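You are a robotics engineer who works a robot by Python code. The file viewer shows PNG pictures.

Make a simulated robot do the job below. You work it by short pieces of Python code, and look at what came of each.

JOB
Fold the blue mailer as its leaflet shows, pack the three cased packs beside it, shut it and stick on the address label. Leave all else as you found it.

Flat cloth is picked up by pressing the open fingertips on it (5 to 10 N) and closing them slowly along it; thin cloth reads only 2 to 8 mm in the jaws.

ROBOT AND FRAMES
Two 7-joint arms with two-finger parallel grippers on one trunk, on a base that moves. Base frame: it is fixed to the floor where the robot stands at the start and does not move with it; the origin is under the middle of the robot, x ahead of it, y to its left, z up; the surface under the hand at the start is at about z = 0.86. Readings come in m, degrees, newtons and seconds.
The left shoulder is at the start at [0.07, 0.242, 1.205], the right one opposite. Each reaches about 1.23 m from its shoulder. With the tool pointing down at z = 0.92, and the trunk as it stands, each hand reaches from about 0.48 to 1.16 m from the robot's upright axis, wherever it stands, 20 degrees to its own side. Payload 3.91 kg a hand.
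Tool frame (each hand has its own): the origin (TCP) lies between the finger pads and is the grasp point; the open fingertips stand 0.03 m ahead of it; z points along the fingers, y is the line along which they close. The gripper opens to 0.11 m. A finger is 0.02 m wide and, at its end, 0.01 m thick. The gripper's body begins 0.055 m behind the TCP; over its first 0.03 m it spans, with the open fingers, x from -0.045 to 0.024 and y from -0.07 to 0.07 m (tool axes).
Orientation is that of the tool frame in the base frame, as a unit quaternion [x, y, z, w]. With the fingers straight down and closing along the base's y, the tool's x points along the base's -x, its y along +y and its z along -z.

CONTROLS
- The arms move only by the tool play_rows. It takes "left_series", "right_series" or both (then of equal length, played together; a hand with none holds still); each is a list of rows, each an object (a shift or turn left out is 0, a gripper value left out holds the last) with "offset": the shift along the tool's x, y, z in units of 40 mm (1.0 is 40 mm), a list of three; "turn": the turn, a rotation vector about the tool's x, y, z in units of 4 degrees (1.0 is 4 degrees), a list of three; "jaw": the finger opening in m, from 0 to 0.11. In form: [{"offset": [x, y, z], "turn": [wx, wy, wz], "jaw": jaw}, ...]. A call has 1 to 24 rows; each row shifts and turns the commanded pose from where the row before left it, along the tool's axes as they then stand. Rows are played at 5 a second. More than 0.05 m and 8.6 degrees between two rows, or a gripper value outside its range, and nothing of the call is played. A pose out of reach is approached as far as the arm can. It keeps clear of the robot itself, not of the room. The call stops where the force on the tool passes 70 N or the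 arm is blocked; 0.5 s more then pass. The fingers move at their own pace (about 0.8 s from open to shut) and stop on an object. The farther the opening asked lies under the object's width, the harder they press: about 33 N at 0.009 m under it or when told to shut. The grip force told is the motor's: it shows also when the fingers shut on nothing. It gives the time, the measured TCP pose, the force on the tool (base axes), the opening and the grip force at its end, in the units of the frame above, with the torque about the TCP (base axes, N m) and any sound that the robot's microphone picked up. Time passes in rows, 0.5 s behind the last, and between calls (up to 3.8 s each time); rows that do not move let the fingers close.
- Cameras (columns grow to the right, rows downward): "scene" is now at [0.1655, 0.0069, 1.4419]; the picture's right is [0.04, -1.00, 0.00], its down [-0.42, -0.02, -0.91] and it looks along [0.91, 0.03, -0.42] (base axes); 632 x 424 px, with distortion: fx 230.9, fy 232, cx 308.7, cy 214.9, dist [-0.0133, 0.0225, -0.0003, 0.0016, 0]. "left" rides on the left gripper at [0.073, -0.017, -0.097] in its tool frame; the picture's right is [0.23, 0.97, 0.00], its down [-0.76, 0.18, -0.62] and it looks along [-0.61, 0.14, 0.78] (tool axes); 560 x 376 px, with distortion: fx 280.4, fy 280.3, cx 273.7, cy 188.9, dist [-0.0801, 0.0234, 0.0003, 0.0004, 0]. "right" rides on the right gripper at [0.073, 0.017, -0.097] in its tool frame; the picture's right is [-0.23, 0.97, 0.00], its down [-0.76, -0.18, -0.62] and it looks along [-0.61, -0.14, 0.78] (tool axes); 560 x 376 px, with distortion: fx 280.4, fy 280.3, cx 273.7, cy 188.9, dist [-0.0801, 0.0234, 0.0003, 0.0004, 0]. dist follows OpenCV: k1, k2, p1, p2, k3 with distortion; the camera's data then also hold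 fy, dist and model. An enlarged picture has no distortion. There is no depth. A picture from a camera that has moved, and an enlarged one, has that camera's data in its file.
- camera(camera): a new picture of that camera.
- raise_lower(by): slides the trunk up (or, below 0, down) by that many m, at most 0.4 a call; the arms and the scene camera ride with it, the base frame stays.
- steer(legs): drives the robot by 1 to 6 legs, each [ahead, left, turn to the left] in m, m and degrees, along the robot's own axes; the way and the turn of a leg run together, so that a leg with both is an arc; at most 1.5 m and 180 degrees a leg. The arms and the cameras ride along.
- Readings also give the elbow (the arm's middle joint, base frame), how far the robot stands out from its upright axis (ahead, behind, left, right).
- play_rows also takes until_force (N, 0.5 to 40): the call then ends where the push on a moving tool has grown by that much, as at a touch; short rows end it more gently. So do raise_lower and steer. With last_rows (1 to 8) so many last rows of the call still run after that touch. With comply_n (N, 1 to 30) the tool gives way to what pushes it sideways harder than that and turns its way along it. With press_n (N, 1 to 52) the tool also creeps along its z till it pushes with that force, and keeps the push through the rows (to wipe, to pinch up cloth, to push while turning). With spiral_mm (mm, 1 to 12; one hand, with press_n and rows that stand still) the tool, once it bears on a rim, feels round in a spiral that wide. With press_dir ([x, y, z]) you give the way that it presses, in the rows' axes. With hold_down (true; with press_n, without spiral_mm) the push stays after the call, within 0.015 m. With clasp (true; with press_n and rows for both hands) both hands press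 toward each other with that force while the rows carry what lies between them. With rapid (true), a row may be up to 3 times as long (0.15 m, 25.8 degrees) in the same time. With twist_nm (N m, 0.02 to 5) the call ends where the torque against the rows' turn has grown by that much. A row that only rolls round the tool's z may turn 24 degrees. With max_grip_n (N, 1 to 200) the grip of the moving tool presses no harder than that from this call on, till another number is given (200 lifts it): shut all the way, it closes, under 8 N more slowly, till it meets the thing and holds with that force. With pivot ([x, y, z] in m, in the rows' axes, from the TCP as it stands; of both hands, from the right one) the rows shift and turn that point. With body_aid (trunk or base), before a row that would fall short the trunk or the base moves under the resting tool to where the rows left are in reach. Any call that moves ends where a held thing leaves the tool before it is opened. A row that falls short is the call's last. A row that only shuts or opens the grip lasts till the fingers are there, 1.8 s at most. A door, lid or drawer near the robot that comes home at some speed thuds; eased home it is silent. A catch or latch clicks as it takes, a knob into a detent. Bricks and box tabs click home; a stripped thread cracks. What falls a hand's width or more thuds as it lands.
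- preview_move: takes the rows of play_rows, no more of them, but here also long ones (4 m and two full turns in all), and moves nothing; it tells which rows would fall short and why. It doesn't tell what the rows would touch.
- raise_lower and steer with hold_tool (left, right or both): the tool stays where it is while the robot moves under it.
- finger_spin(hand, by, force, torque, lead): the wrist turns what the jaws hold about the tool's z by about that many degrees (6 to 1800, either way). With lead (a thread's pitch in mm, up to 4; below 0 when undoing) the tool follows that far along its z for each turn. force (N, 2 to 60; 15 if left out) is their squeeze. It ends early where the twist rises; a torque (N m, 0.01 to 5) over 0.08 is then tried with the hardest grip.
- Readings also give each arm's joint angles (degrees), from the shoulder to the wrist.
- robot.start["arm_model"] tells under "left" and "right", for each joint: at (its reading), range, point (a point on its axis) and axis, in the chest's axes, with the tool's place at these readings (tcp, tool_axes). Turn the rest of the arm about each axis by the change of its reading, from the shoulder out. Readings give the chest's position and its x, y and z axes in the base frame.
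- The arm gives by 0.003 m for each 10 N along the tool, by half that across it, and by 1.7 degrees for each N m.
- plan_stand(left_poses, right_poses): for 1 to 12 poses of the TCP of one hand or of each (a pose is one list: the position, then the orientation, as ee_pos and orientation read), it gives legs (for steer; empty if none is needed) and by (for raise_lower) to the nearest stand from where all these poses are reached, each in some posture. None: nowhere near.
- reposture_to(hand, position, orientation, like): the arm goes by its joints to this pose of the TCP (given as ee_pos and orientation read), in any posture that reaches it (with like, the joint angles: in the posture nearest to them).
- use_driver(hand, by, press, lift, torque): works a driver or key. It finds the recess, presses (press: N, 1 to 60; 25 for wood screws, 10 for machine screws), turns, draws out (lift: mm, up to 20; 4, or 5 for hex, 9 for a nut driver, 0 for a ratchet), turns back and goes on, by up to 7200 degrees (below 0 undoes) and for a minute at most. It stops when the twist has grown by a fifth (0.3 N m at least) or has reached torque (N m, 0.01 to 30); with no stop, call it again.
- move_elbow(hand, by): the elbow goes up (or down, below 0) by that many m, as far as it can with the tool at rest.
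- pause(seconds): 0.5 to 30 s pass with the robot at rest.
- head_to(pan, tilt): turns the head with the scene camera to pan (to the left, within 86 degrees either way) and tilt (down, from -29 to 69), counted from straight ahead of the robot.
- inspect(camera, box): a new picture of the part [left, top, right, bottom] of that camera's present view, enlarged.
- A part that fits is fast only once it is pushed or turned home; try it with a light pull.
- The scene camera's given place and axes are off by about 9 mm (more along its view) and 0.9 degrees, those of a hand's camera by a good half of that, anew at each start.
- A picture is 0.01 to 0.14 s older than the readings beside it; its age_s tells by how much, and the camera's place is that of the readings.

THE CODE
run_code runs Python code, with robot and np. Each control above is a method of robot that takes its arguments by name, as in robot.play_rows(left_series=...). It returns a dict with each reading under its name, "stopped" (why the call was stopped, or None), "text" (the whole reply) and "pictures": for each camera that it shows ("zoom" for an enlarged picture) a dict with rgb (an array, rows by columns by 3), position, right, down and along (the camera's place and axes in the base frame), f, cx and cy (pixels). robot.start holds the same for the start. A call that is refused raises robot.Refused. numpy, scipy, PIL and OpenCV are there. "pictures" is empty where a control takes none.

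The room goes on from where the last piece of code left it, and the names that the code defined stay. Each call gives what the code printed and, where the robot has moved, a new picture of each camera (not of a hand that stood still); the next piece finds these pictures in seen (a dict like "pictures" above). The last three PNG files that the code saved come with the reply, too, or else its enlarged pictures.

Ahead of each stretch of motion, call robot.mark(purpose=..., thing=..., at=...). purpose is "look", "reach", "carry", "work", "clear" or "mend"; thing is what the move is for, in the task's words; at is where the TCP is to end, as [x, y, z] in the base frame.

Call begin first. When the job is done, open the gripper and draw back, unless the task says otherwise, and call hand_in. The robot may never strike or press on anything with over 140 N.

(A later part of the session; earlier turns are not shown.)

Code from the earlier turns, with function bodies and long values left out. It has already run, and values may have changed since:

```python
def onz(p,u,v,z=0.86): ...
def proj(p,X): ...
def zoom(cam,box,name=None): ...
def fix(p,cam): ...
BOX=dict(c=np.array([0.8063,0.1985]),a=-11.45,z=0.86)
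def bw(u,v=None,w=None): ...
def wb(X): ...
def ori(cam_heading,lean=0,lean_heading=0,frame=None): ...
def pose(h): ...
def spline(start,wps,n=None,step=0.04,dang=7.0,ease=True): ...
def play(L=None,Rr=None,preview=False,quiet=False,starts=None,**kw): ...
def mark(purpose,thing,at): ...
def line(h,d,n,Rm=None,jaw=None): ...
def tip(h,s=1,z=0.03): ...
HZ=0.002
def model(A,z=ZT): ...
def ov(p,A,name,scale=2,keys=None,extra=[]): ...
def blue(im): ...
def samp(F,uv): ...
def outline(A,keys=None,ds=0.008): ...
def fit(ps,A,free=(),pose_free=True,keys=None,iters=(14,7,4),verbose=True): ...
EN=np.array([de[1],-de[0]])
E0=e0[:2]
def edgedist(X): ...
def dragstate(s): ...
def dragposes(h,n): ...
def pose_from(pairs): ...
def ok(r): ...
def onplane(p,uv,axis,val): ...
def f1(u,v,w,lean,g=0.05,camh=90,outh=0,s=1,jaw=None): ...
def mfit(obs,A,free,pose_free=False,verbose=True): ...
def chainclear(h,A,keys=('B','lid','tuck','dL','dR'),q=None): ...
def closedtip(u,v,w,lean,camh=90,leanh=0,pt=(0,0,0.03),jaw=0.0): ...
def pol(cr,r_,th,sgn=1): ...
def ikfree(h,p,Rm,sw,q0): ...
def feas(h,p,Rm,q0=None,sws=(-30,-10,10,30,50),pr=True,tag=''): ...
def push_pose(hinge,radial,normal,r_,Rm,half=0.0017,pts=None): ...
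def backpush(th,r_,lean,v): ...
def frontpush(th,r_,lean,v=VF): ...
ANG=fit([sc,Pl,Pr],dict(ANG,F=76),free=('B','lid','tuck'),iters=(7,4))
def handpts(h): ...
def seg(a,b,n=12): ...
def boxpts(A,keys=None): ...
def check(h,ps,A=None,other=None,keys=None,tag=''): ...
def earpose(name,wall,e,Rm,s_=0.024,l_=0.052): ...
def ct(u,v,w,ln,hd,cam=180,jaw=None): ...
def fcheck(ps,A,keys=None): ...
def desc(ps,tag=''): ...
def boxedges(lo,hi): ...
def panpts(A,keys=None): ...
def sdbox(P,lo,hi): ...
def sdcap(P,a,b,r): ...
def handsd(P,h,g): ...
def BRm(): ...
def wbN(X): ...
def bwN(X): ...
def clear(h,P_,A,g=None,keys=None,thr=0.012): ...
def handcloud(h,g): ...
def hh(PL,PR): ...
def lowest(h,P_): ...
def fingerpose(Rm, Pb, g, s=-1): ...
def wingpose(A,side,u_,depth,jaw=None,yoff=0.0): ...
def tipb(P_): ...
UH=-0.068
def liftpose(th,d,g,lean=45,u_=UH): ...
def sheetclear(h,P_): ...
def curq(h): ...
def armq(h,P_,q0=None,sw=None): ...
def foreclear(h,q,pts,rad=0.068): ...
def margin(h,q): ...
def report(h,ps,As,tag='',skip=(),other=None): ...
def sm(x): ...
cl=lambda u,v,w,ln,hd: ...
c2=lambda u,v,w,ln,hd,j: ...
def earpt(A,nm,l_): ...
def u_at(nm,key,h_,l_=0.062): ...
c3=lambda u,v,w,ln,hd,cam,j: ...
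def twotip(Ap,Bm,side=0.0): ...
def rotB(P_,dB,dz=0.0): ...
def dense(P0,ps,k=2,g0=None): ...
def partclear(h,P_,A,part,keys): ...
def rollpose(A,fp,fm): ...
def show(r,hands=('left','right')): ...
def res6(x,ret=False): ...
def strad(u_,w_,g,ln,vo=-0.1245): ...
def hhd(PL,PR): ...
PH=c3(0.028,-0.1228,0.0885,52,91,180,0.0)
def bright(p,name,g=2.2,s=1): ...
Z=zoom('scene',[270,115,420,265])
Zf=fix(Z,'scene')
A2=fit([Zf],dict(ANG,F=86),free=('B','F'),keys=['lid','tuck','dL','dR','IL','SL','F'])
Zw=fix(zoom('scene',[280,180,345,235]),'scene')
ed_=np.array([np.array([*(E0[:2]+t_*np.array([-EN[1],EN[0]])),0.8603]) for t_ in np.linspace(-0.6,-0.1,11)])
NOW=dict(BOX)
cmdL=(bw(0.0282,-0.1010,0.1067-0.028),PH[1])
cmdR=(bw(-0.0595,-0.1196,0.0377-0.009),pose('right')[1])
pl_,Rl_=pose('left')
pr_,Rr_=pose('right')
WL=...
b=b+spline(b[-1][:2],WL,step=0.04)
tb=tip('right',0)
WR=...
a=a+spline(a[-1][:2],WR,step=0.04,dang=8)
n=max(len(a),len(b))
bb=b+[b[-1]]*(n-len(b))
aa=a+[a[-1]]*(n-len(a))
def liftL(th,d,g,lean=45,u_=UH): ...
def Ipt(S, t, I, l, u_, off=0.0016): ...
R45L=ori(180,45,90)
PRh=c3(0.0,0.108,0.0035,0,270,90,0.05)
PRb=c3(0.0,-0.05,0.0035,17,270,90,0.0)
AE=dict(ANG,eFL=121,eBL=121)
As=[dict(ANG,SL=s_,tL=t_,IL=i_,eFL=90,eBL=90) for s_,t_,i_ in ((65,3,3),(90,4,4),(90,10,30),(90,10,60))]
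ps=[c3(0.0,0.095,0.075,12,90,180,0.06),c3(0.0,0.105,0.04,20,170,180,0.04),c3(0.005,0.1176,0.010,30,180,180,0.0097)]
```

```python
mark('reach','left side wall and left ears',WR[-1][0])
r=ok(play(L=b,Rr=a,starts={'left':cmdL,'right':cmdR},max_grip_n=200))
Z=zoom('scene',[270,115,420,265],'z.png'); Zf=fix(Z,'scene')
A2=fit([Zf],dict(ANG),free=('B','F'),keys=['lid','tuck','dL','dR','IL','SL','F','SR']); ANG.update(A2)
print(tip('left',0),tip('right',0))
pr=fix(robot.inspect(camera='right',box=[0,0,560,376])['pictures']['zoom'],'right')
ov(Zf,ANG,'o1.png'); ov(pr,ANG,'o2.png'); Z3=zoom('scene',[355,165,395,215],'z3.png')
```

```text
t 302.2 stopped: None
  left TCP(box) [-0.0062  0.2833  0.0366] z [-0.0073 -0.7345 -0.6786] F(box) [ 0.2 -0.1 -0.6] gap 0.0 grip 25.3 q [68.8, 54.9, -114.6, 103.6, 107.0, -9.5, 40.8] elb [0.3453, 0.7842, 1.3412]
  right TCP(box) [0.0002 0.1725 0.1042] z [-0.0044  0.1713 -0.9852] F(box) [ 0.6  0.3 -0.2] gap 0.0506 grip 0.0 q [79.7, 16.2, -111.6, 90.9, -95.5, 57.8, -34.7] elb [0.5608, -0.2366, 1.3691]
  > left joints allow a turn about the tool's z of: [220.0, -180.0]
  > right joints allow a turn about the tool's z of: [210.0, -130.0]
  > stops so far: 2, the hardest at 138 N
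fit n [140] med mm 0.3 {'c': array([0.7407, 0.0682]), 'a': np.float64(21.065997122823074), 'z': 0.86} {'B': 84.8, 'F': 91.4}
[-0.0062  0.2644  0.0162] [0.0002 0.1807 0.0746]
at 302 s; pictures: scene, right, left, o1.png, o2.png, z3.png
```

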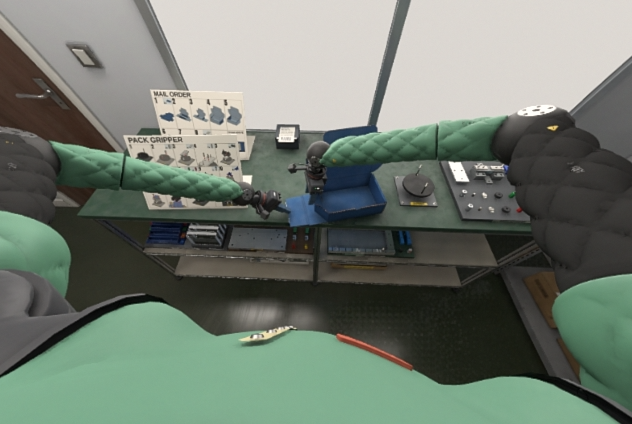

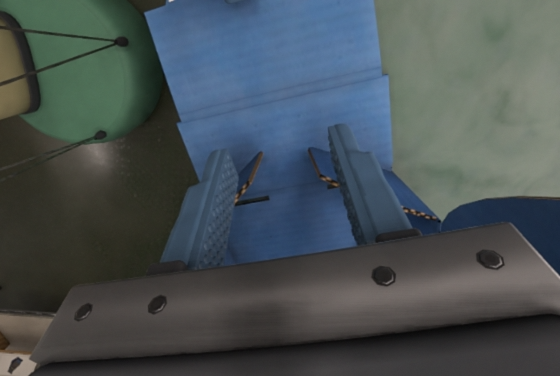

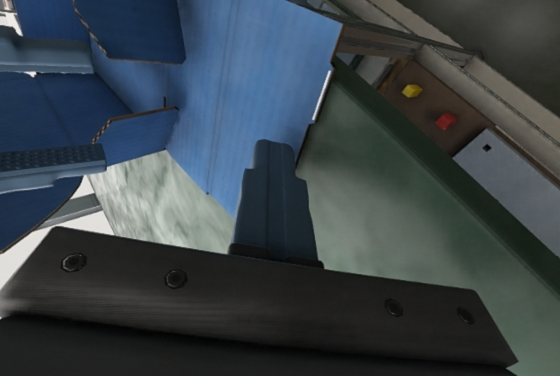

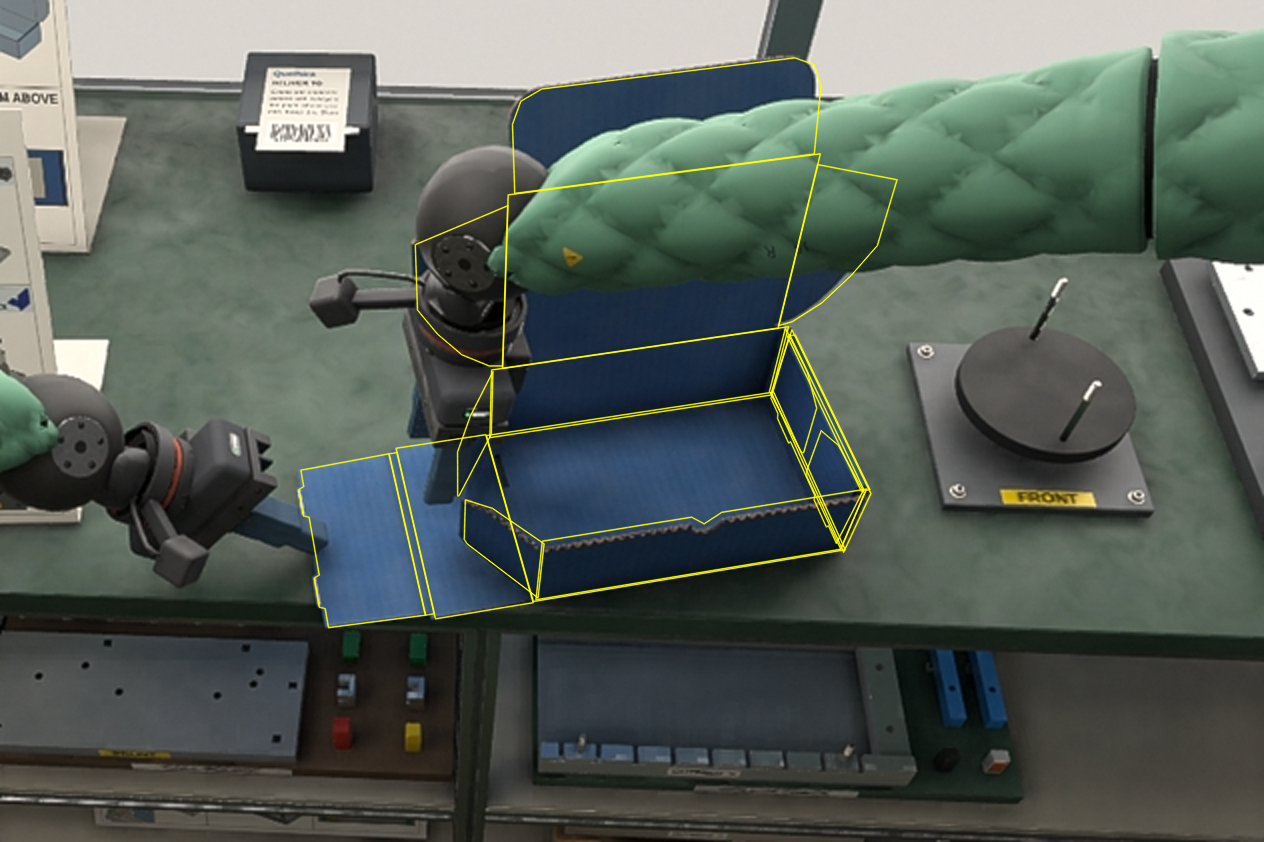

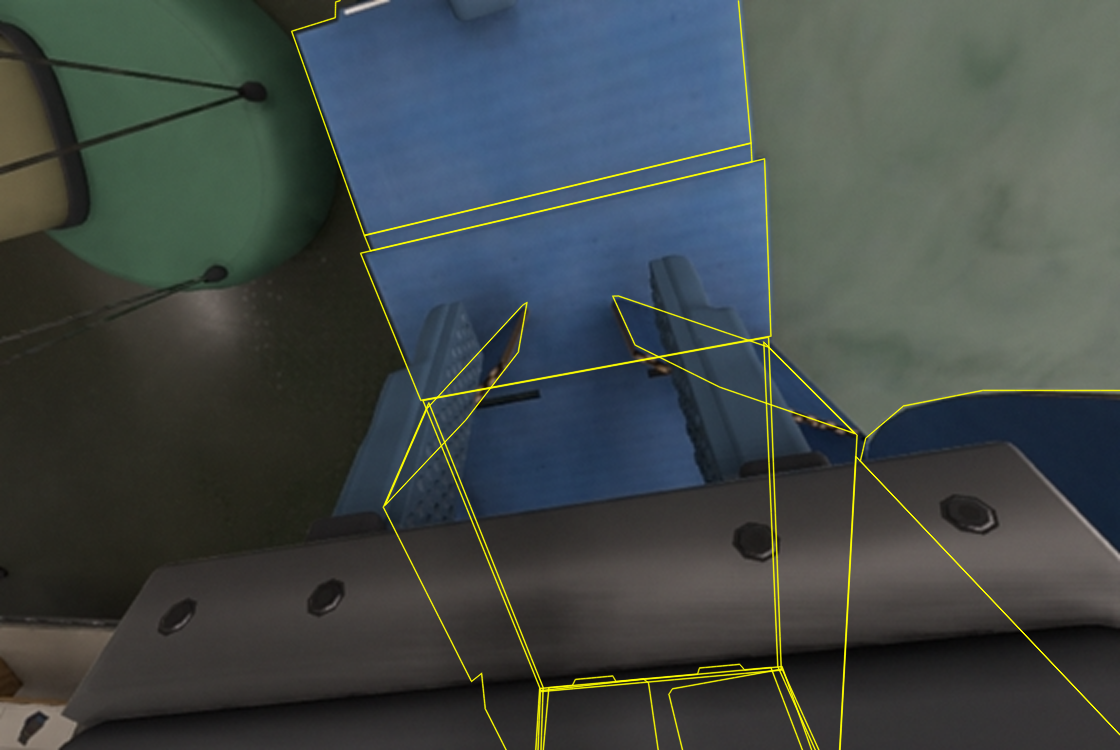

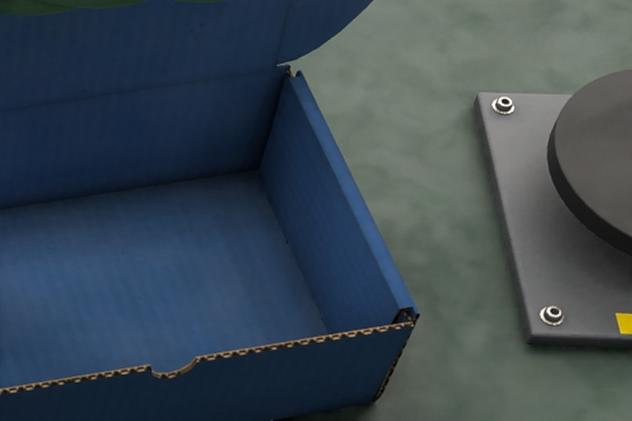

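```python
ANG.update(F=86.5)
PLp=c3(-0.006,0.257,0.0050,47,90,180,0.0)
b=dense(pose('left'),[c3(-0.006,0.258,0.012,47,90,180,0.0),PLp],2)
a=spline(pose('right'),[c3(0,0.179,0.04,9,270,90,0.05),c3(0,0.172,0.013,7,270,90,0.05)],n=4)
PRh=c3(0.0,0.108,0.010,0,270,90,0.05)
report('right',a+[PRh],[ANG]*4+[AE],'R',other=PLp)
mark('reach','left ears (wing held down)',a[-1][0])
r=ok(play(L=b,Rr=a))
print(tip('left',0),tip('right',0))
```

```text
R 0 [0.    0.18  0.062] {'f-/eFL': 8.5, 'f+/eBL': 10.4} sheet 209 272 lid-fore 50 marg 35 [78, 15, -112, 89, -95, 57, -36] 75
R 1 [-0.     0.179  0.04 ] {'f-/eFL': 3.2, 'f+/eBL': 4.6} sheet 204 266 lid-fore 42 marg 34 [77, 15, -113, 87, -97, 57, -36] 58
R 2 [-0.     0.175  0.022] {'f-/eFL': -1.4, 'f+/eBL': -0.5} sheet 200 262 lid-fore 36 marg 34 [76, 14, -113, 86, -98, 57, -36] 45
R 3 [0.    0.172 0.013] {'f-/eFL': -3.8, 'f+/eBL': -3.0, 'f+/SL': 8.3, 'f-/SL': 8.3} sheet 199 261 lid-fore 34 marg 34 [75, 14, -113, 85, -99, 57, -36] 40
R 4 [-0.     0.108  0.01 ] {'f+/base': 6.5, 'f-/base': 6.5, 'f-/eFL': 3.0, 'f+/eBL': 3.2, 'f+/SL': 7.0, 'f-/SL': 7.0} sheet 237 293 lid-fore 34 marg 34 [75, 17, -113, 85, -104, 63, -36] 69
t 303.5 stopped: None
  left TCP(box) [-0.0043  0.2801  0.0294] z [ 0.0011 -0.7348 -0.6782] F(box) [ 0.4  2.3 11.6] gap 0.0 grip 24.9 q [69.1, 53.7, -115.5, 102.9, 105.8, -8.3, 42.1] elb [0.3562, 0.7797, 1.3352]
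  right TCP(box) [-0.0011  0.1685  0.0411] z [-0.0032  0.1141 -0.9935] F(box) [ 0.1 -0.9  0.7] gap 0.0506 grip 0.0 q [77.1, 14.0, -114.9, 86.6, -98.5, 56.3, -34.5] elb [0.555, -0.2186, 1.3409]
  > left joints allow a turn about the tool's z of: [220.0, -180.0]
  > right joints allow a turn about the tool's z of: [210.0, -130.0]
  > stops so far: 2, the hardest at 138 N
[-0.0042  0.2581  0.0091] [-0.0012  0.1719  0.0113]
at 304 s; pictures: scene, right, left
```

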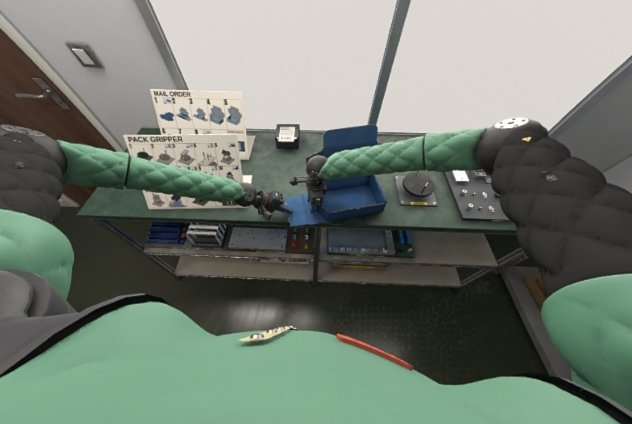

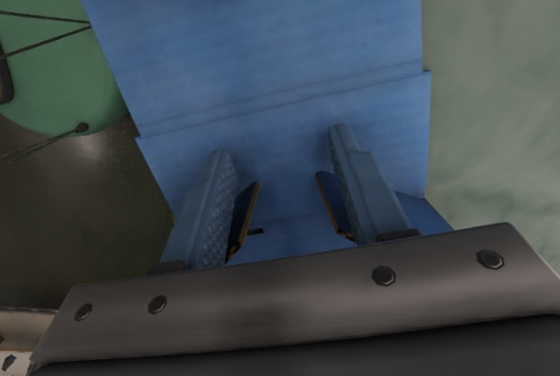

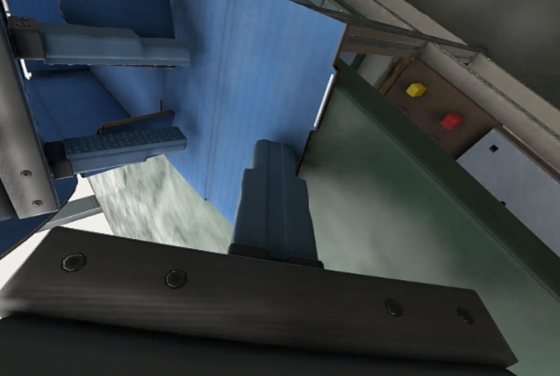

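```python
a=spline(pose('right'),[c3(0,0.14,0.011,3,270,90,0.05),c3(0.0,0.107,0.010,0,270,90,0.05)],n=7)
a+= [c3(0,0.107,0.005,0,270,90,0.05),c3(0,0.107,0.0015,0,270,90,0.05),c3(0,0.107,0.0,0,270,90,0.05)]
mark('work','left ears (fold in, hold the base)',a[-1][0])
r=play(Rr=a,until_force=18)
print(tip('left',0),tip('right',0))
Z=zoom('scene',[270,115,420,265],'z.png'); Zf=fix(Z,'scene')
A2=fit([Zf],dict(ANG),free=('B',),keys=['lid','tuck','dL','dR','IL','SL','SR']); ANG.update(A2)
pl=fix(robot.inspect(camera='left',box=[0,0,560,376])['pictures']['zoom'],'left')
ed_=np.array([np.array([*(E0[:2]+t_*np.array([-EN[1],EN[0]])),0.8603]) for t_ in np.linspace(-0.4,-0.1,11)])
ov(pl,dict(ANG,eFL=115,eBL=115),'o2.png',extra=[ed_])
```

```text
t 306.9 stopped: None
  left TCP(box) [-0.0043  0.28    0.0294] z [ 0.0011 -0.7348 -0.6782] F(box) [ 2.   1.  11.2] gap 0.0 grip 24.9 q [69.3, 53.8, -115.6, 103.1, 105.7, -8.4, 42.3] elb [0.3562, 0.7797, 1.3352]
  right TCP(box) [0.0011 0.1052 0.033 ] z [-0.0006  0.0044 -1.    ] F(box) [-0.7  1.5  1.8] gap 0.0504 grip 0.0 q [79.1, 15.9, -118.3, 86.3, -100.3, 58.0, -35.0] elb [0.5528, -0.2395, 1.3567]
  > right joints allow a turn about the tool's z of: [210.0, -130.0]
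  > stops so far: 2, the hardest at 138 N
[-0.0043  0.258   0.0091] [0.0011 0.1053 0.003 ]
fit n [132] med mm 0.5 {'c': array([0.7438, 0.0693]), 'a': np.float64(22.04348263267291), 'z': 0.86} {'B': 85.6}
at 307 s; pictures: scene, right, z.png, o2.png
```

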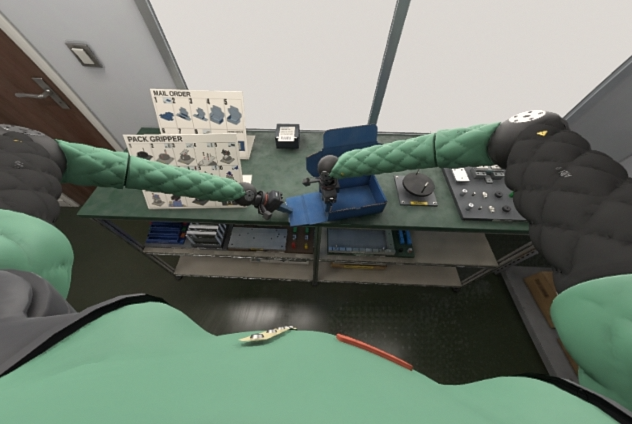

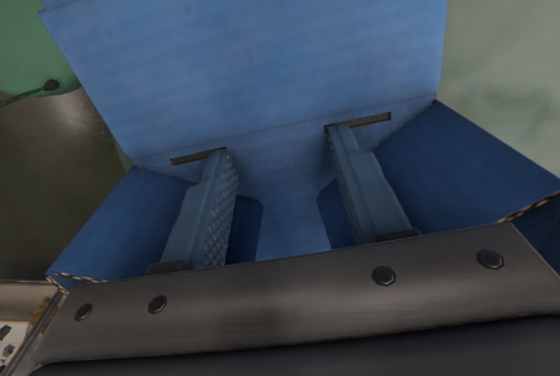

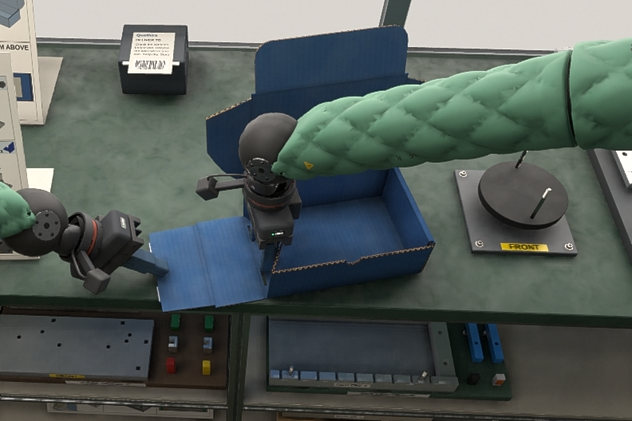

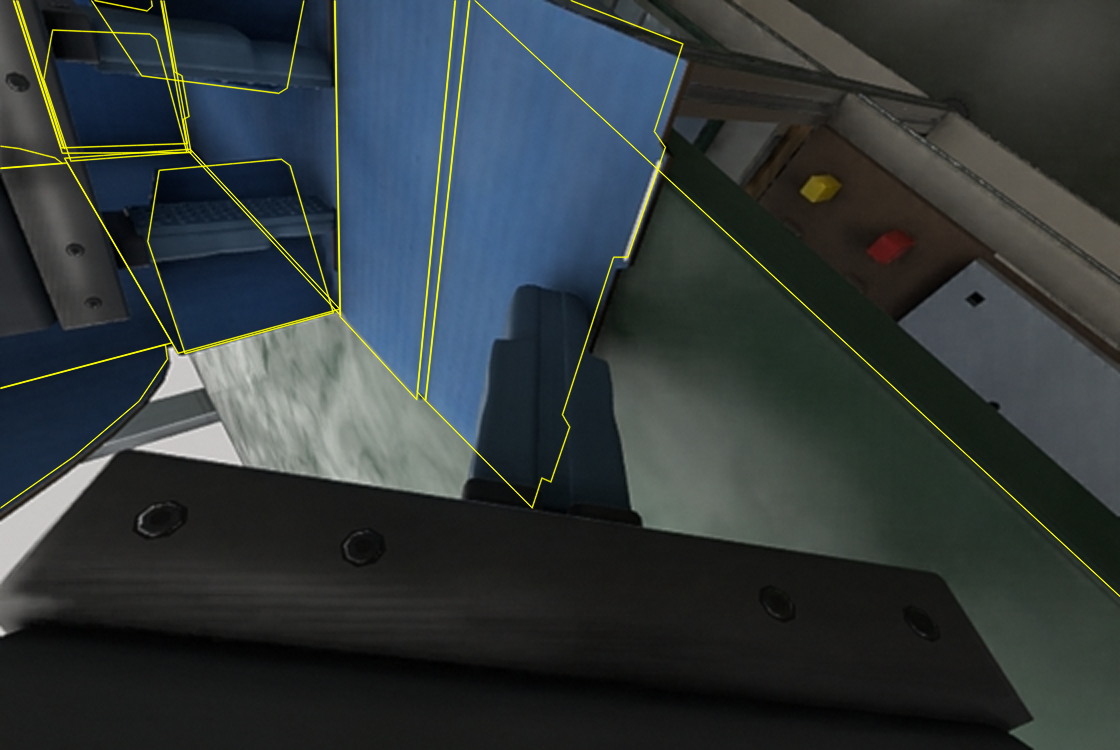

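```python
for nm,(c_,r_),z_ in (('corner',(686/2,58/2),0.8632),('edge1',(720/2,222/2),0.86),('edge2',(1000/2,484/2),0.86),('tabfront',(664/2,150/2),0.8632),('tabback',(627/2,259/2),0.8632)):
    X=onz(pl,c_,r_,z_); print(nm,wb(X),round(float(edgedist(X)),4))
print(tip('left',0),tip('right',0))
Zl=fix(zoom('left',[280,0,440,160],'zl.png'),'left')
```

```text
corner [-0.0713  0.2729  0.0032] -0.0212
edge1 [-0.0452  0.2924  0.    ] -0.0006
edge2 [-0.0274  0.3598  0.    ] -0.0001
tabfront [-0.0542  0.275   0.0032] -0.0052
tabback [-0.0283  0.2751  0.0032] 0.02
[-0.0032  0.2581  0.0091] [-0.0005  0.1054  0.003 ]
at 307 s; pictures: zl.png
```

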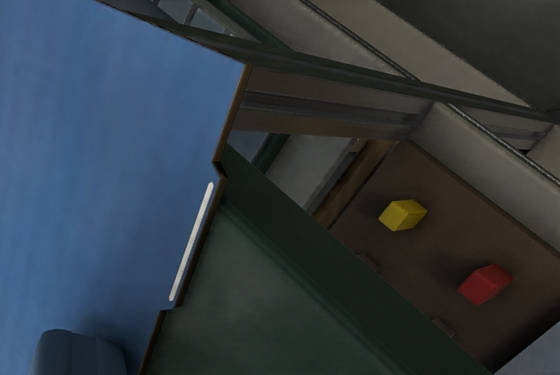

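```python
R45L=ori(180,45,90); UHL=-0.071
r=ok(play(Rr=line('right',np.array([0,0,-0.0034]),2),quiet=None))
pl_,Rl_=pose('left')
W=[c3(-0.008,0.262,0.019,46,90,180,0.04),fingerpose(R45L,(-0.055,0.283,0.012),0.04,1),fingerpose(R45L,(UHL,0.286,0.006),0.04,1),fingerpose(R45L,(UHL,0.280,-0.006),0.04,1),fingerpose(R45L,(UHL,0.263,-0.013),0.04,1)]
b=[(pl_+np.array([0,0,0.003]),Rl_,0.0),c3(-0.008,0.260,0.022,46,90,180,0.0)]+[c3(-0.025,0.264,0.03,45,90,180,0.04)]+W[1:]
AE=dict(ANG,eFL=120,eBL=120)
report('left',b,[AE]*len(b),'hook',other=pose('right')+(0.05,))
mark('reach','left side wall (overhanging corner)',b[-1][0])
r=ok(play(L=b,starts={'left':(pl_+np.array([0,0,-0.004]),Rl_)}))
print(tip('left',1),tip('right',0))
Zl=zoom('left',[200,30,440,230],'zl.png'); Z=zoom('scene',[270,170,350,235],'z.png')
```

```text
t 307.5 stopped: None
  right TCP(box) [-0.0004  0.1053  0.0329] z [-0.0011  0.0017 -1.    ] F(box) [-1.6  2.4 12.3] gap 0.0505 grip 0.1 q [79.1, 15.8, -118.3, 86.2, -100.3, 58.1, -35.0] elb [0.5617, -0.2356, 1.3569]
  > right joints allow a turn about the tool's z of: [210.0, -130.0]
  > stops so far: 2, the hardest at 138 N
hook 0 [-0.003  0.258  0.012] {'f+/IL': 2.0, 'f-/IL': 8.6} sheet 55 68 lid-fore 195 marg 32 [69, 53, -115, 102, 112, -9, 36] 68
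hook 1 [-0.008  0.26   0.022] {'f+/IL': 11.7} sheet 66 81 lid-fore 197 marg 31 [70, 54, -116, 104, 97, -10, 53] 67
hook 2 [-0.025  0.264  0.03 ] {'f+/IL': 10.5} sheet 83 101 lid-fore 206 marg 30 [71, 55, -117, 107, 83, -10, 67] 68
hook 3 [-0.055  0.269  0.026] {'f+/IL': 11.2} sheet 103 125 lid-fore 224 marg 30 [70, 56, -117, 110, 67, -10, 82] 76
hook 4 [-0.071  0.272  0.02 ] {'f+/IL': 11.6} sheet 112 136 lid-fore 235 marg 30 [69, 56, -117, 111, 58, -10, 90] 85
hook 5 [-0.071  0.266  0.008] {'f+/IL': 9.3} sheet 110 130 lid-fore 229 marg 30 [68, 55, -117, 110, 55, -9, 92] 83
hook 6 [-0.071  0.249  0.001] {'f+/IL': 3.3, 'f-/IL': 11.8} sheet 114 128 lid-fore 215 marg 29 [68, 53, -118, 108, 49, -9, 100] 70
t 310.0 stopped: None
  left TCP(box) [-0.0742  0.2649  0.0213] z [-0.0016 -0.6993 -0.7148] F(box) [-0.4 -0.2 -0.4] gap 0.0401 grip 0.6 q [60.1, 54.7, -107.1, 109.8, 55.4, -15.1, 89.4] elb [0.3288, 0.7822, 1.2933]
  right TCP(box) [-0.0003  0.1053  0.0329] z [-0.0005  0.0044 -1.    ] F(box) [-2.8  1.4 10.9] gap 0.0505 grip 0.1 q [79.0, 15.8, -118.3, 86.1, -100.3, 58.0, -35.0] elb [0.5617, -0.2356, 1.3569]
  > left joints allow a turn about the tool's z of: [360.0, -110.0]
  > stops so far: 2, the hardest at 138 N
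[-0.0743  0.2583 -0.0142] [-0.0003  0.1054  0.0029]
at 310 s; pictures: scene, left, zl.png, z.png
```

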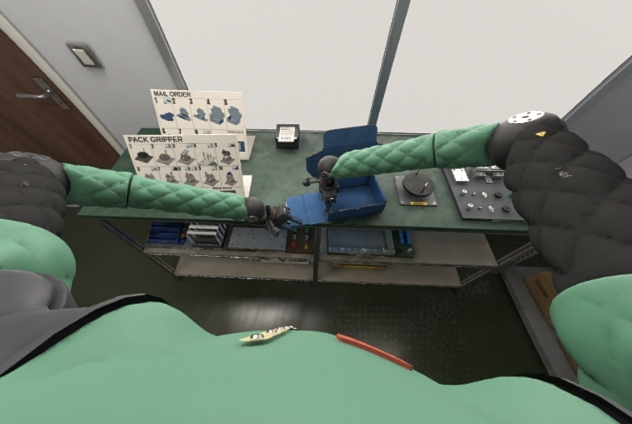

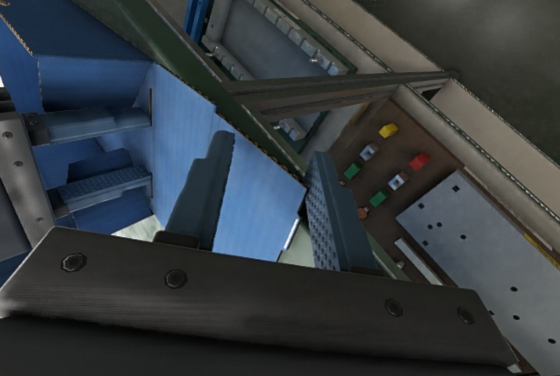

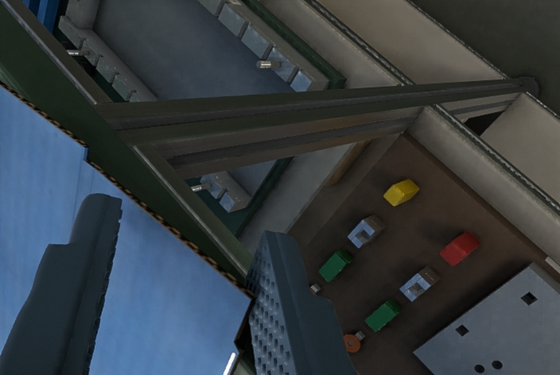

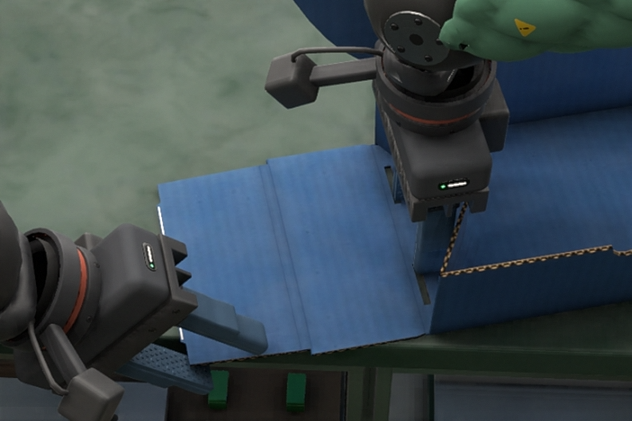

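```python
seq=[(0.5,0.017,0.04,-0.070),(5,0.018,0.04,-0.068),(11,0.020,0.036,-0.067),(18,0.023,0.032,-0.066),(25,0.026,0.028,-0.065),(32,0.028,0.023,-0.064),(39,0.030,0.018,-0.064),(45,0.031,0.012,-0.064)]
LW=[liftL(th,d,g,45,u_) for th,d,g,u_ in seq]
for (th,*_),P_ in zip(seq,LW): print(th,tipb(P_),clear('left',P_,dict(AE,SL=th)))
mark('work','left side wall (fold up)',LW[-1][0])
r=play(L=LW)
print(tip('left',1),tip('right',0))
Z=zoom('scene',[270,150,360,235]); Zf=fix(Z,'scene')
pl=fix(robot.inspect(camera='left',box=[0,0,560,376])['pictures']['zoom'],'left')
A=dict(AE,SL=46,tL=-1,IL=-1); ov(pl,A,'o2.png'); ov(Zf,A,'o1.png')
```

```text
0.5 [-0.07   0.245  0.004] {'f+/IL': np.float64(-0.5)}
5 [-0.068  0.244  0.015] {'f+/IL': np.float64(-0.4)}
11 [-0.067  0.242  0.028] {'f+/IL': np.float64(-0.6)}
18 [-0.066  0.237  0.042] {'f+/IL': np.float64(-1.6)}
25 [-0.065  0.229  0.055] {'f+/IL': np.float64(-1.5)}
32 [-0.064  0.221  0.068] {'f+/IL': np.float64(-1.0)}
39 [-0.064  0.211  0.08 ] {'f+/IL': np.float64(-0.5), 'f-/IL': np.float64(11.6)}
45 [-0.064  0.202  0.089] {'f+/IL': np.float64(-0.0), 'f-/IL': np.float64(8.8)}
t 312.1 stopped: None
  left TCP(box) [-0.0635  0.2247  0.1093] z [ 0.0102 -0.7102 -0.7039] F(box) [ 0.7  0.6 -0.9] gap 0.0128 grip 1.2 q [65.7, 54.8, -104.5, 115.7, 55.9, -21.3, 94.3] elb [0.3434, 0.7816, 1.3263]
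  right TCP(box) [-0.0004  0.1049  0.0324] z [ 0.0017  0.0011 -1.    ] F(box) [-0.7 -2.8 10.6] gap 0.0506 grip 0.0 q [79.1, 15.8, -118.3, 86.1, -100.4, 58.1, -34.8] elb [0.5582, -0.2347, 1.3579]
  > left joints allow a turn about the tool's z of: [360.0, -100.0]
  > stops so far: 2, the hardest at 138 N
[-0.0632  0.2079  0.0836] [-0.0003  0.1049  0.0024]
at 312 s; pictures: scene, left, o2.png, o1.png
```

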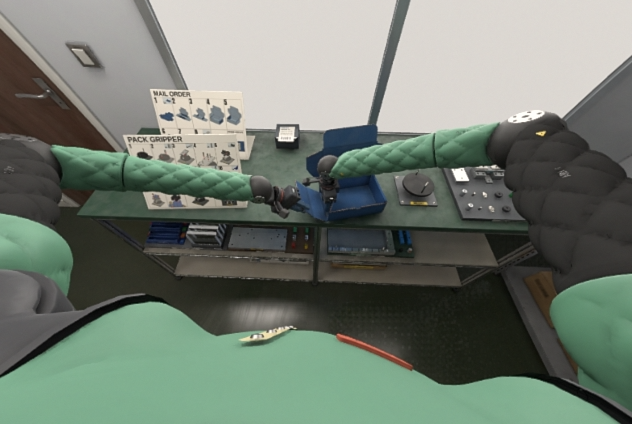

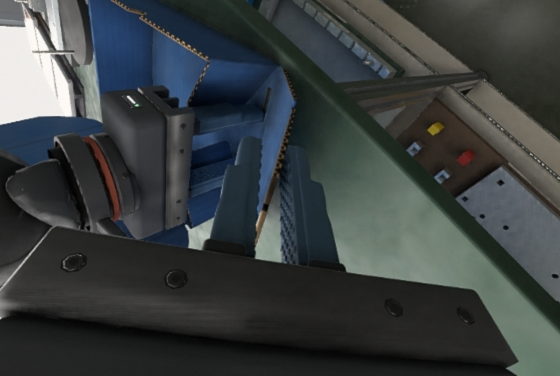

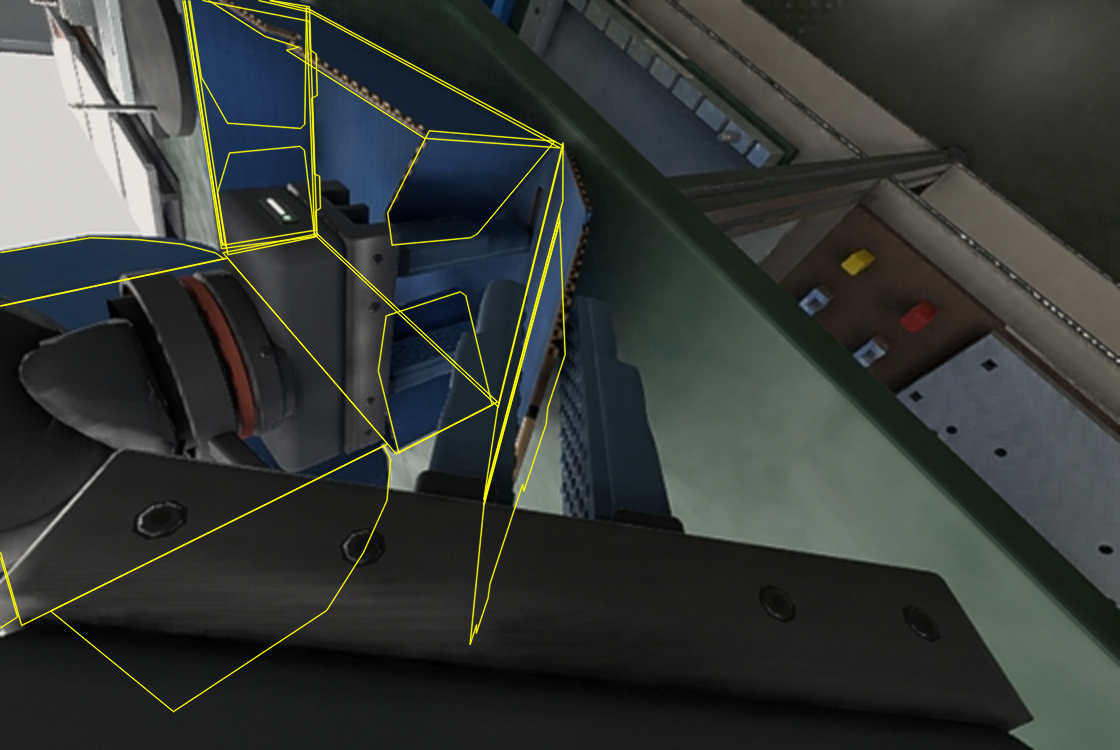

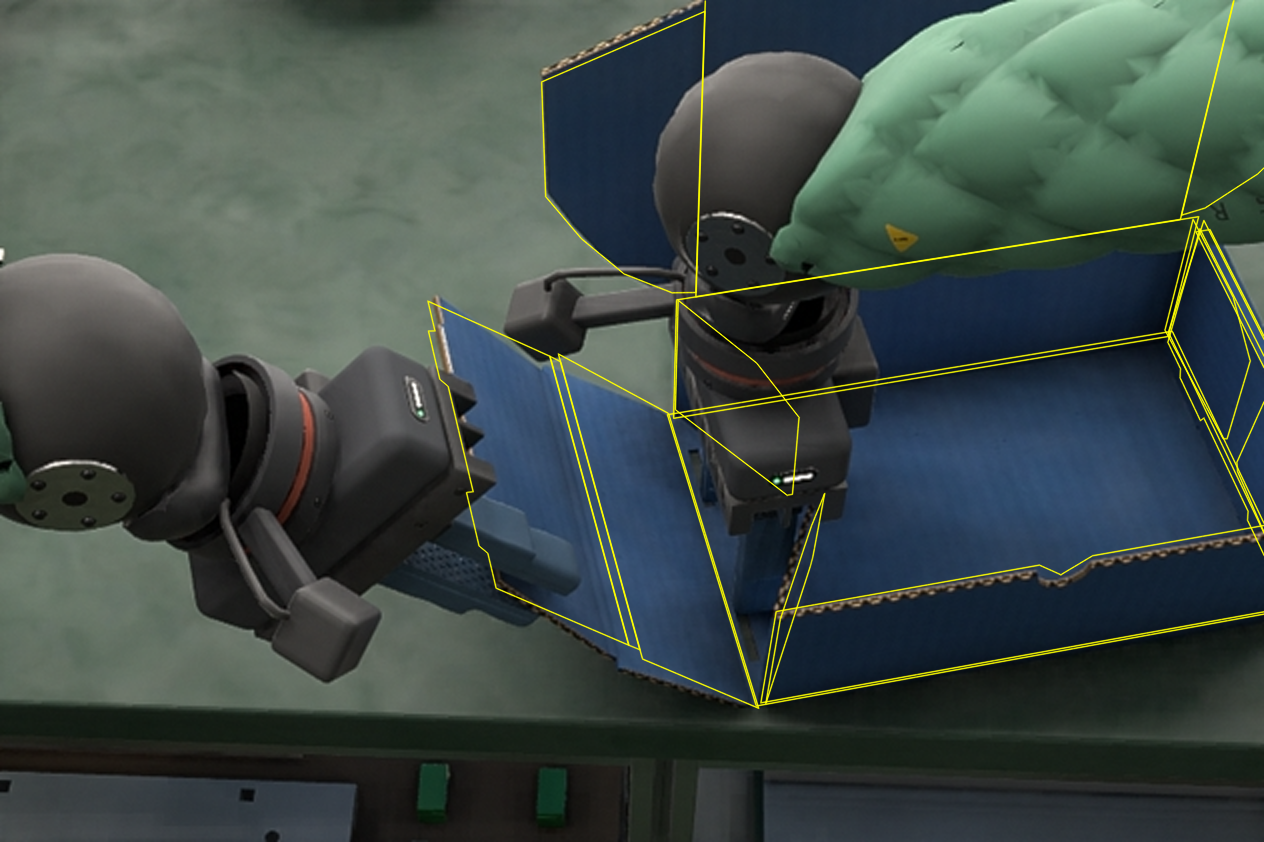

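```python
obs=[(Zf,'SL',(-0.081,0.1937),619/2,668/2),(Zf,'IL',(-0.0735,0.271),497/2,584/2),(Zf,'IL',(0.0735,0.271),436/2,297/2),(Zf,'SL',(-0.081,0.1208),757/2,707/2)]
best=[]
for s_ in np.arange(30,47,1.):
  for i_ in np.arange(0,30,1.):
    A=dict(AE,SL=s_,tL=i_*0.3,IL=i_*0.7); T=model(A)[1]; e=0
    for p_,k,uv,c_,r_ in obs:
        X=bw(*(T[k][:3,:3]@np.array([uv[0],uv[1],0.002])+T[k][:3,3])); e+=((proj(p_,X[None])[0]-[c_,r_])**2).sum()
    best.append((e,s_,i_))
best.sort(); print(best[:4])
_,s_,i_=best[0]; A=dict(AE,SL=s_,tL=i_*0.3,IL=i_*0.7); T=model(A)[1]['IL']
print('pad edge in flat',T[:3,:3].T@(tip('left',1)-T[:3,3])); ov(pl,A,'o2.png')
```

```text
[(np.float64(20.06220021500442), np.float64(39.0), np.float64(15.0)), (np.float64(21.506926554977603), np.float64(38.0), np.float64(17.0)), (np.float64(22.0149262989097), np.float64(39.0), np.float64(16.0)), (np.float64(22.72052294617471), np.float64(40.0), np.float64(13.0))]
pad edge in flat [-0.0632  0.2407 -0.0005]
at 312 s; pictures: o2.png
```

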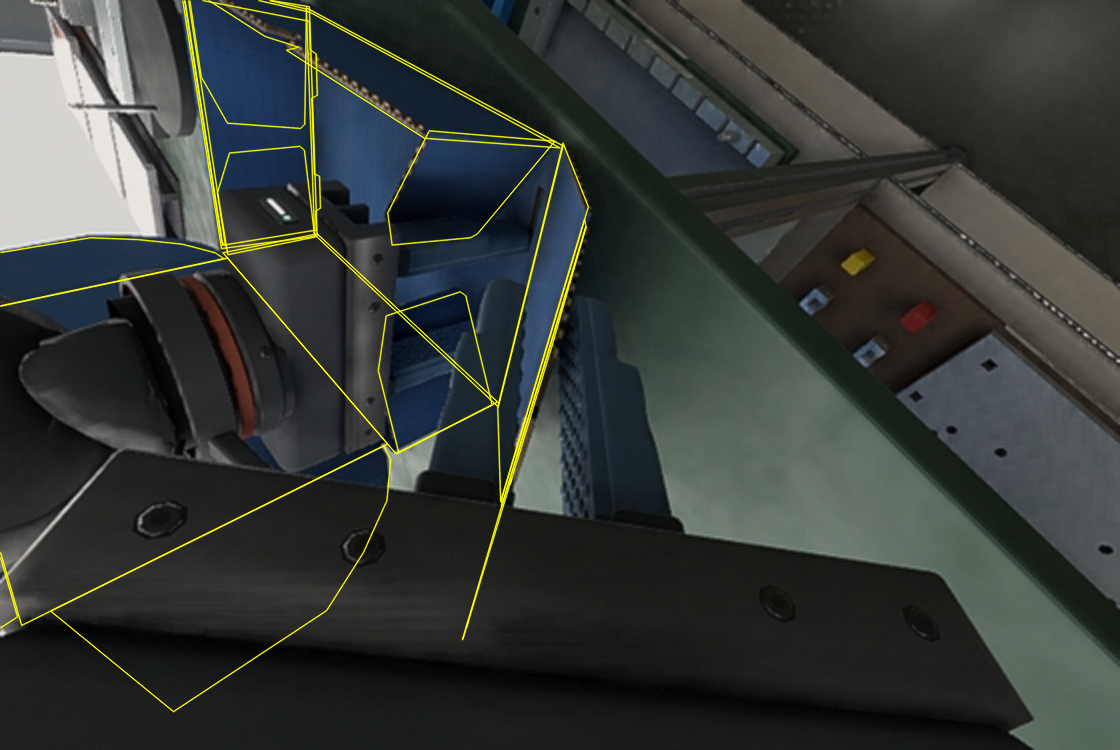

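```python
ANG.update(SL=39,tL=4,IL=11)
LB=0.0405; UB=-0.0632
Pp=fingerpose(ori(180,37,90),Ipt(45,2,6,LB,UB,off=0.002),0.0032,1); Pp=(Pp[0],Pp[1],0.0)
Pm=fingerpose(ori(180,40,90),Ipt(43,3,8,LB,UB,off=0.002),0.0128,1)
A45=dict(AE,SL=45,tL=2,IL=6)
report('left',[Pm,Pp],[A45]*2,'pinch',other=pose('right')+(0.05,)); print(clear('right',pose('right')+(0.05,),A45,keys=['SL','IL'],thr=0.03))
PRb=c3(0.0,-0.04,0.0075,12,270,90,0.0)
report('right',[c3(0.0,-0.04,0.0052,12,270,90,0.0)],[dict(ANG,SL=90,tL=10,IL=45,eFL=90,eBL=90)],'R')
mark('work','left side wall (pinch it)',Pp[0])
r=ok(play(L=[Pm,Pm[:2]+(0.0128,),Pp,Pp],max_grip_n=14))
print(tip('left',1),r['left_moment'])
Zl=zoom('left',[200,30,400,260],'zl.png')
```

```text
pinch 0 [-0.063  0.199  0.092] {'f+/IL': 2.3, 'f-/IL': 5.6} sheet 176 186 lid-fore 171 marg 29 [68, 53, -105, 115, 60, -27, 93] 36
pinch 1 [-0.063  0.201  0.09 ] {'f+/IL': -1.3, 'f-/IL': -1.9} sheet 179 190 lid-fore 168 marg 29 [69, 52, -106, 115, 60, -30, 93] 35
{'f+/SL': np.float64(4.8), 'f-/SL': np.float64(3.8), 'cam/IL': np.float64(12.1)}
R 0 [ 0.    -0.04   0.005] {'f+/base': -0.2, 'f-/base': -0.2, 'body/tR': 11.6, 'body/IR': 11.6} sheet 405 470 lid-fore 29 marg 33 [77, 28, -114, 81, -86, 52, -61] 
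t 313.2 stopped: None
  left TCP(box) [-0.0647  0.2205  0.1153] z [-0.0066 -0.602  -0.7985] F(box) [-0.6  2.6  1.4] gap 0.0026 grip 33.0 q [69.7, 52.5, -106.5, 116.1, 59.5, -30.6, 94.6] elb [0.3671, 0.7715, 1.3407]
  right TCP(box) [-0.0004  0.1049  0.0324] z [ 0.0017  0.0011 -1.    ] F(box) [ 0.7 -3.8 10. ] gap 0.0506 grip 0.1 q [79.1, 15.7, -118.4, 86.1, -100.4, 58.1, -34.9] elb [0.5582, -0.2347, 1.3579]
  > left joints allow a turn about the tool's z of: [340.0, -90.0]
  > stops so far: 2, the hardest at 138 N
[-0.0649  0.2035  0.0906] [0.11, -0.01, -0.08]
at 313 s; pictures: scene, left, zl.png
```

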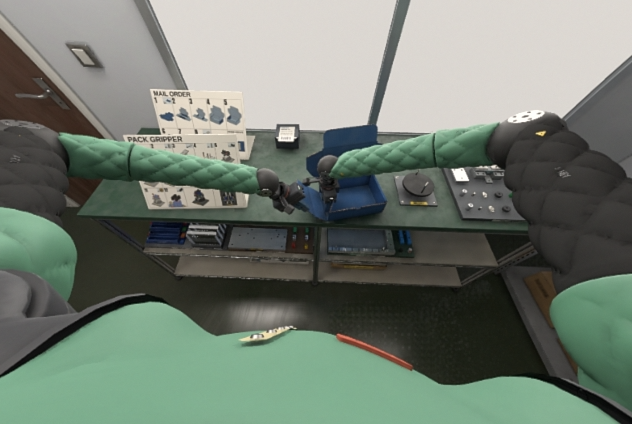

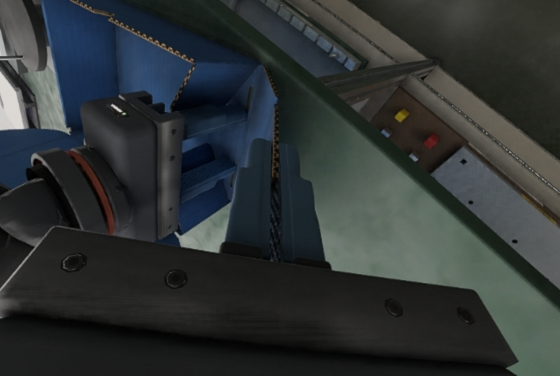

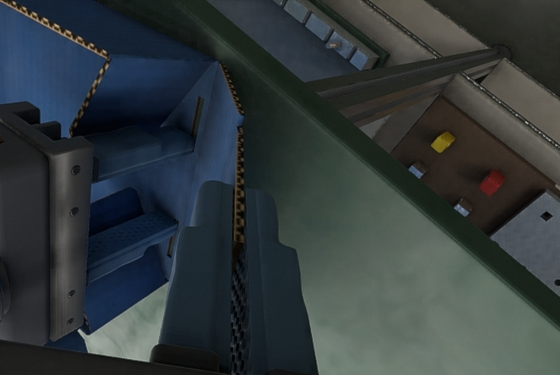

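```python
pr_,Rr_=pose('right'); tb=tip('right',0)
a=[c3(tb[0],tb[1],0.004,0,270,90,0.05),c3(tb[0],tb[1],0.010,0,270,90,0.0),c3(tb[0],tb[1]-0.002,0.011,0,270,90,0.0),c3(tb[0],tb[1]-0.005,0.012,0.5,270,90,0.0)]
a+=spline(a[-1][:2],[c3(0,0.07,0.013,2,270,90,0.0),c3(0,-0.035,0.013,12,270,90,0.0),c3(0,-0.04,0.0075,12,270,90,0.0)],step=0.022)
a+=[c3(0,-0.04,0.003,12,270,90,0.0),c3(0,-0.04,0.0003,12,270,90,0.0)]
mark('reach','base of the mailer (hold it down)',a[-1][0])
r=ok(play(Rr=a,starts={'right':(pr_+np.array([0,0,-0.005]),Rr_)}))
print(tip('left',1),tip('right',0),r['left_moment'])
Z=zoom('scene',[270,115,420,265]); Zf=fix(Z,'scene')
A=dict(ANG,SL=45,tL=2,IL=6,eFL=80,eBL=80)
A2=fit([Zf],A,free=('B',),keys=['lid','tuck','dL','dR','SR']); ANG.update(A2)
pl=fix(robot.inspect(camera='left',box=[0,0,560,376])['pictures']['zoom'],'left')
ov(pl,ANG,'o2.png'); ov(Zf,ANG,'o1.png')
```

```text
t 316.4 stopped: None
  left TCP(box) [-0.0643  0.2167  0.1141] z [-0.0057 -0.6038 -0.7971] F(box) [ 1.3 -5.1  0.3] gap 0.0027 grip 14.0 q [69.5, 52.4, -106.4, 115.8, 59.3, -30.2, 94.6] elb [0.37, 0.7697, 1.3384]
  right TCP(box) [ 0.0006 -0.0442  0.0366] z [ 0.0001  0.2107 -0.9775] F(box) [-2.4  4.5 15.5] gap 0.0 grip 25.9 q [76.4, 29.4, -112.6, 83.0, -87.9, 52.8, -59.8] elb [0.5135, -0.3559, 1.3466]
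  > right joints allow a turn about the tool's z of: [230.0, -110.0]
  > stops so far: 2, the hardest at 138 N
[-0.0644  0.1997  0.0894] [ 0.0006 -0.0378  0.0073] [-0.09, -0.07, -0.04]
fit n [95] med mm 0.51 {'c': array([0.7517, 0.0587]), 'a': np.float64(20.330617492611395), 'z': 0.86} {'B': 85.1}
at 316 s; pictures: scene, right, o2.png, o1.png
```

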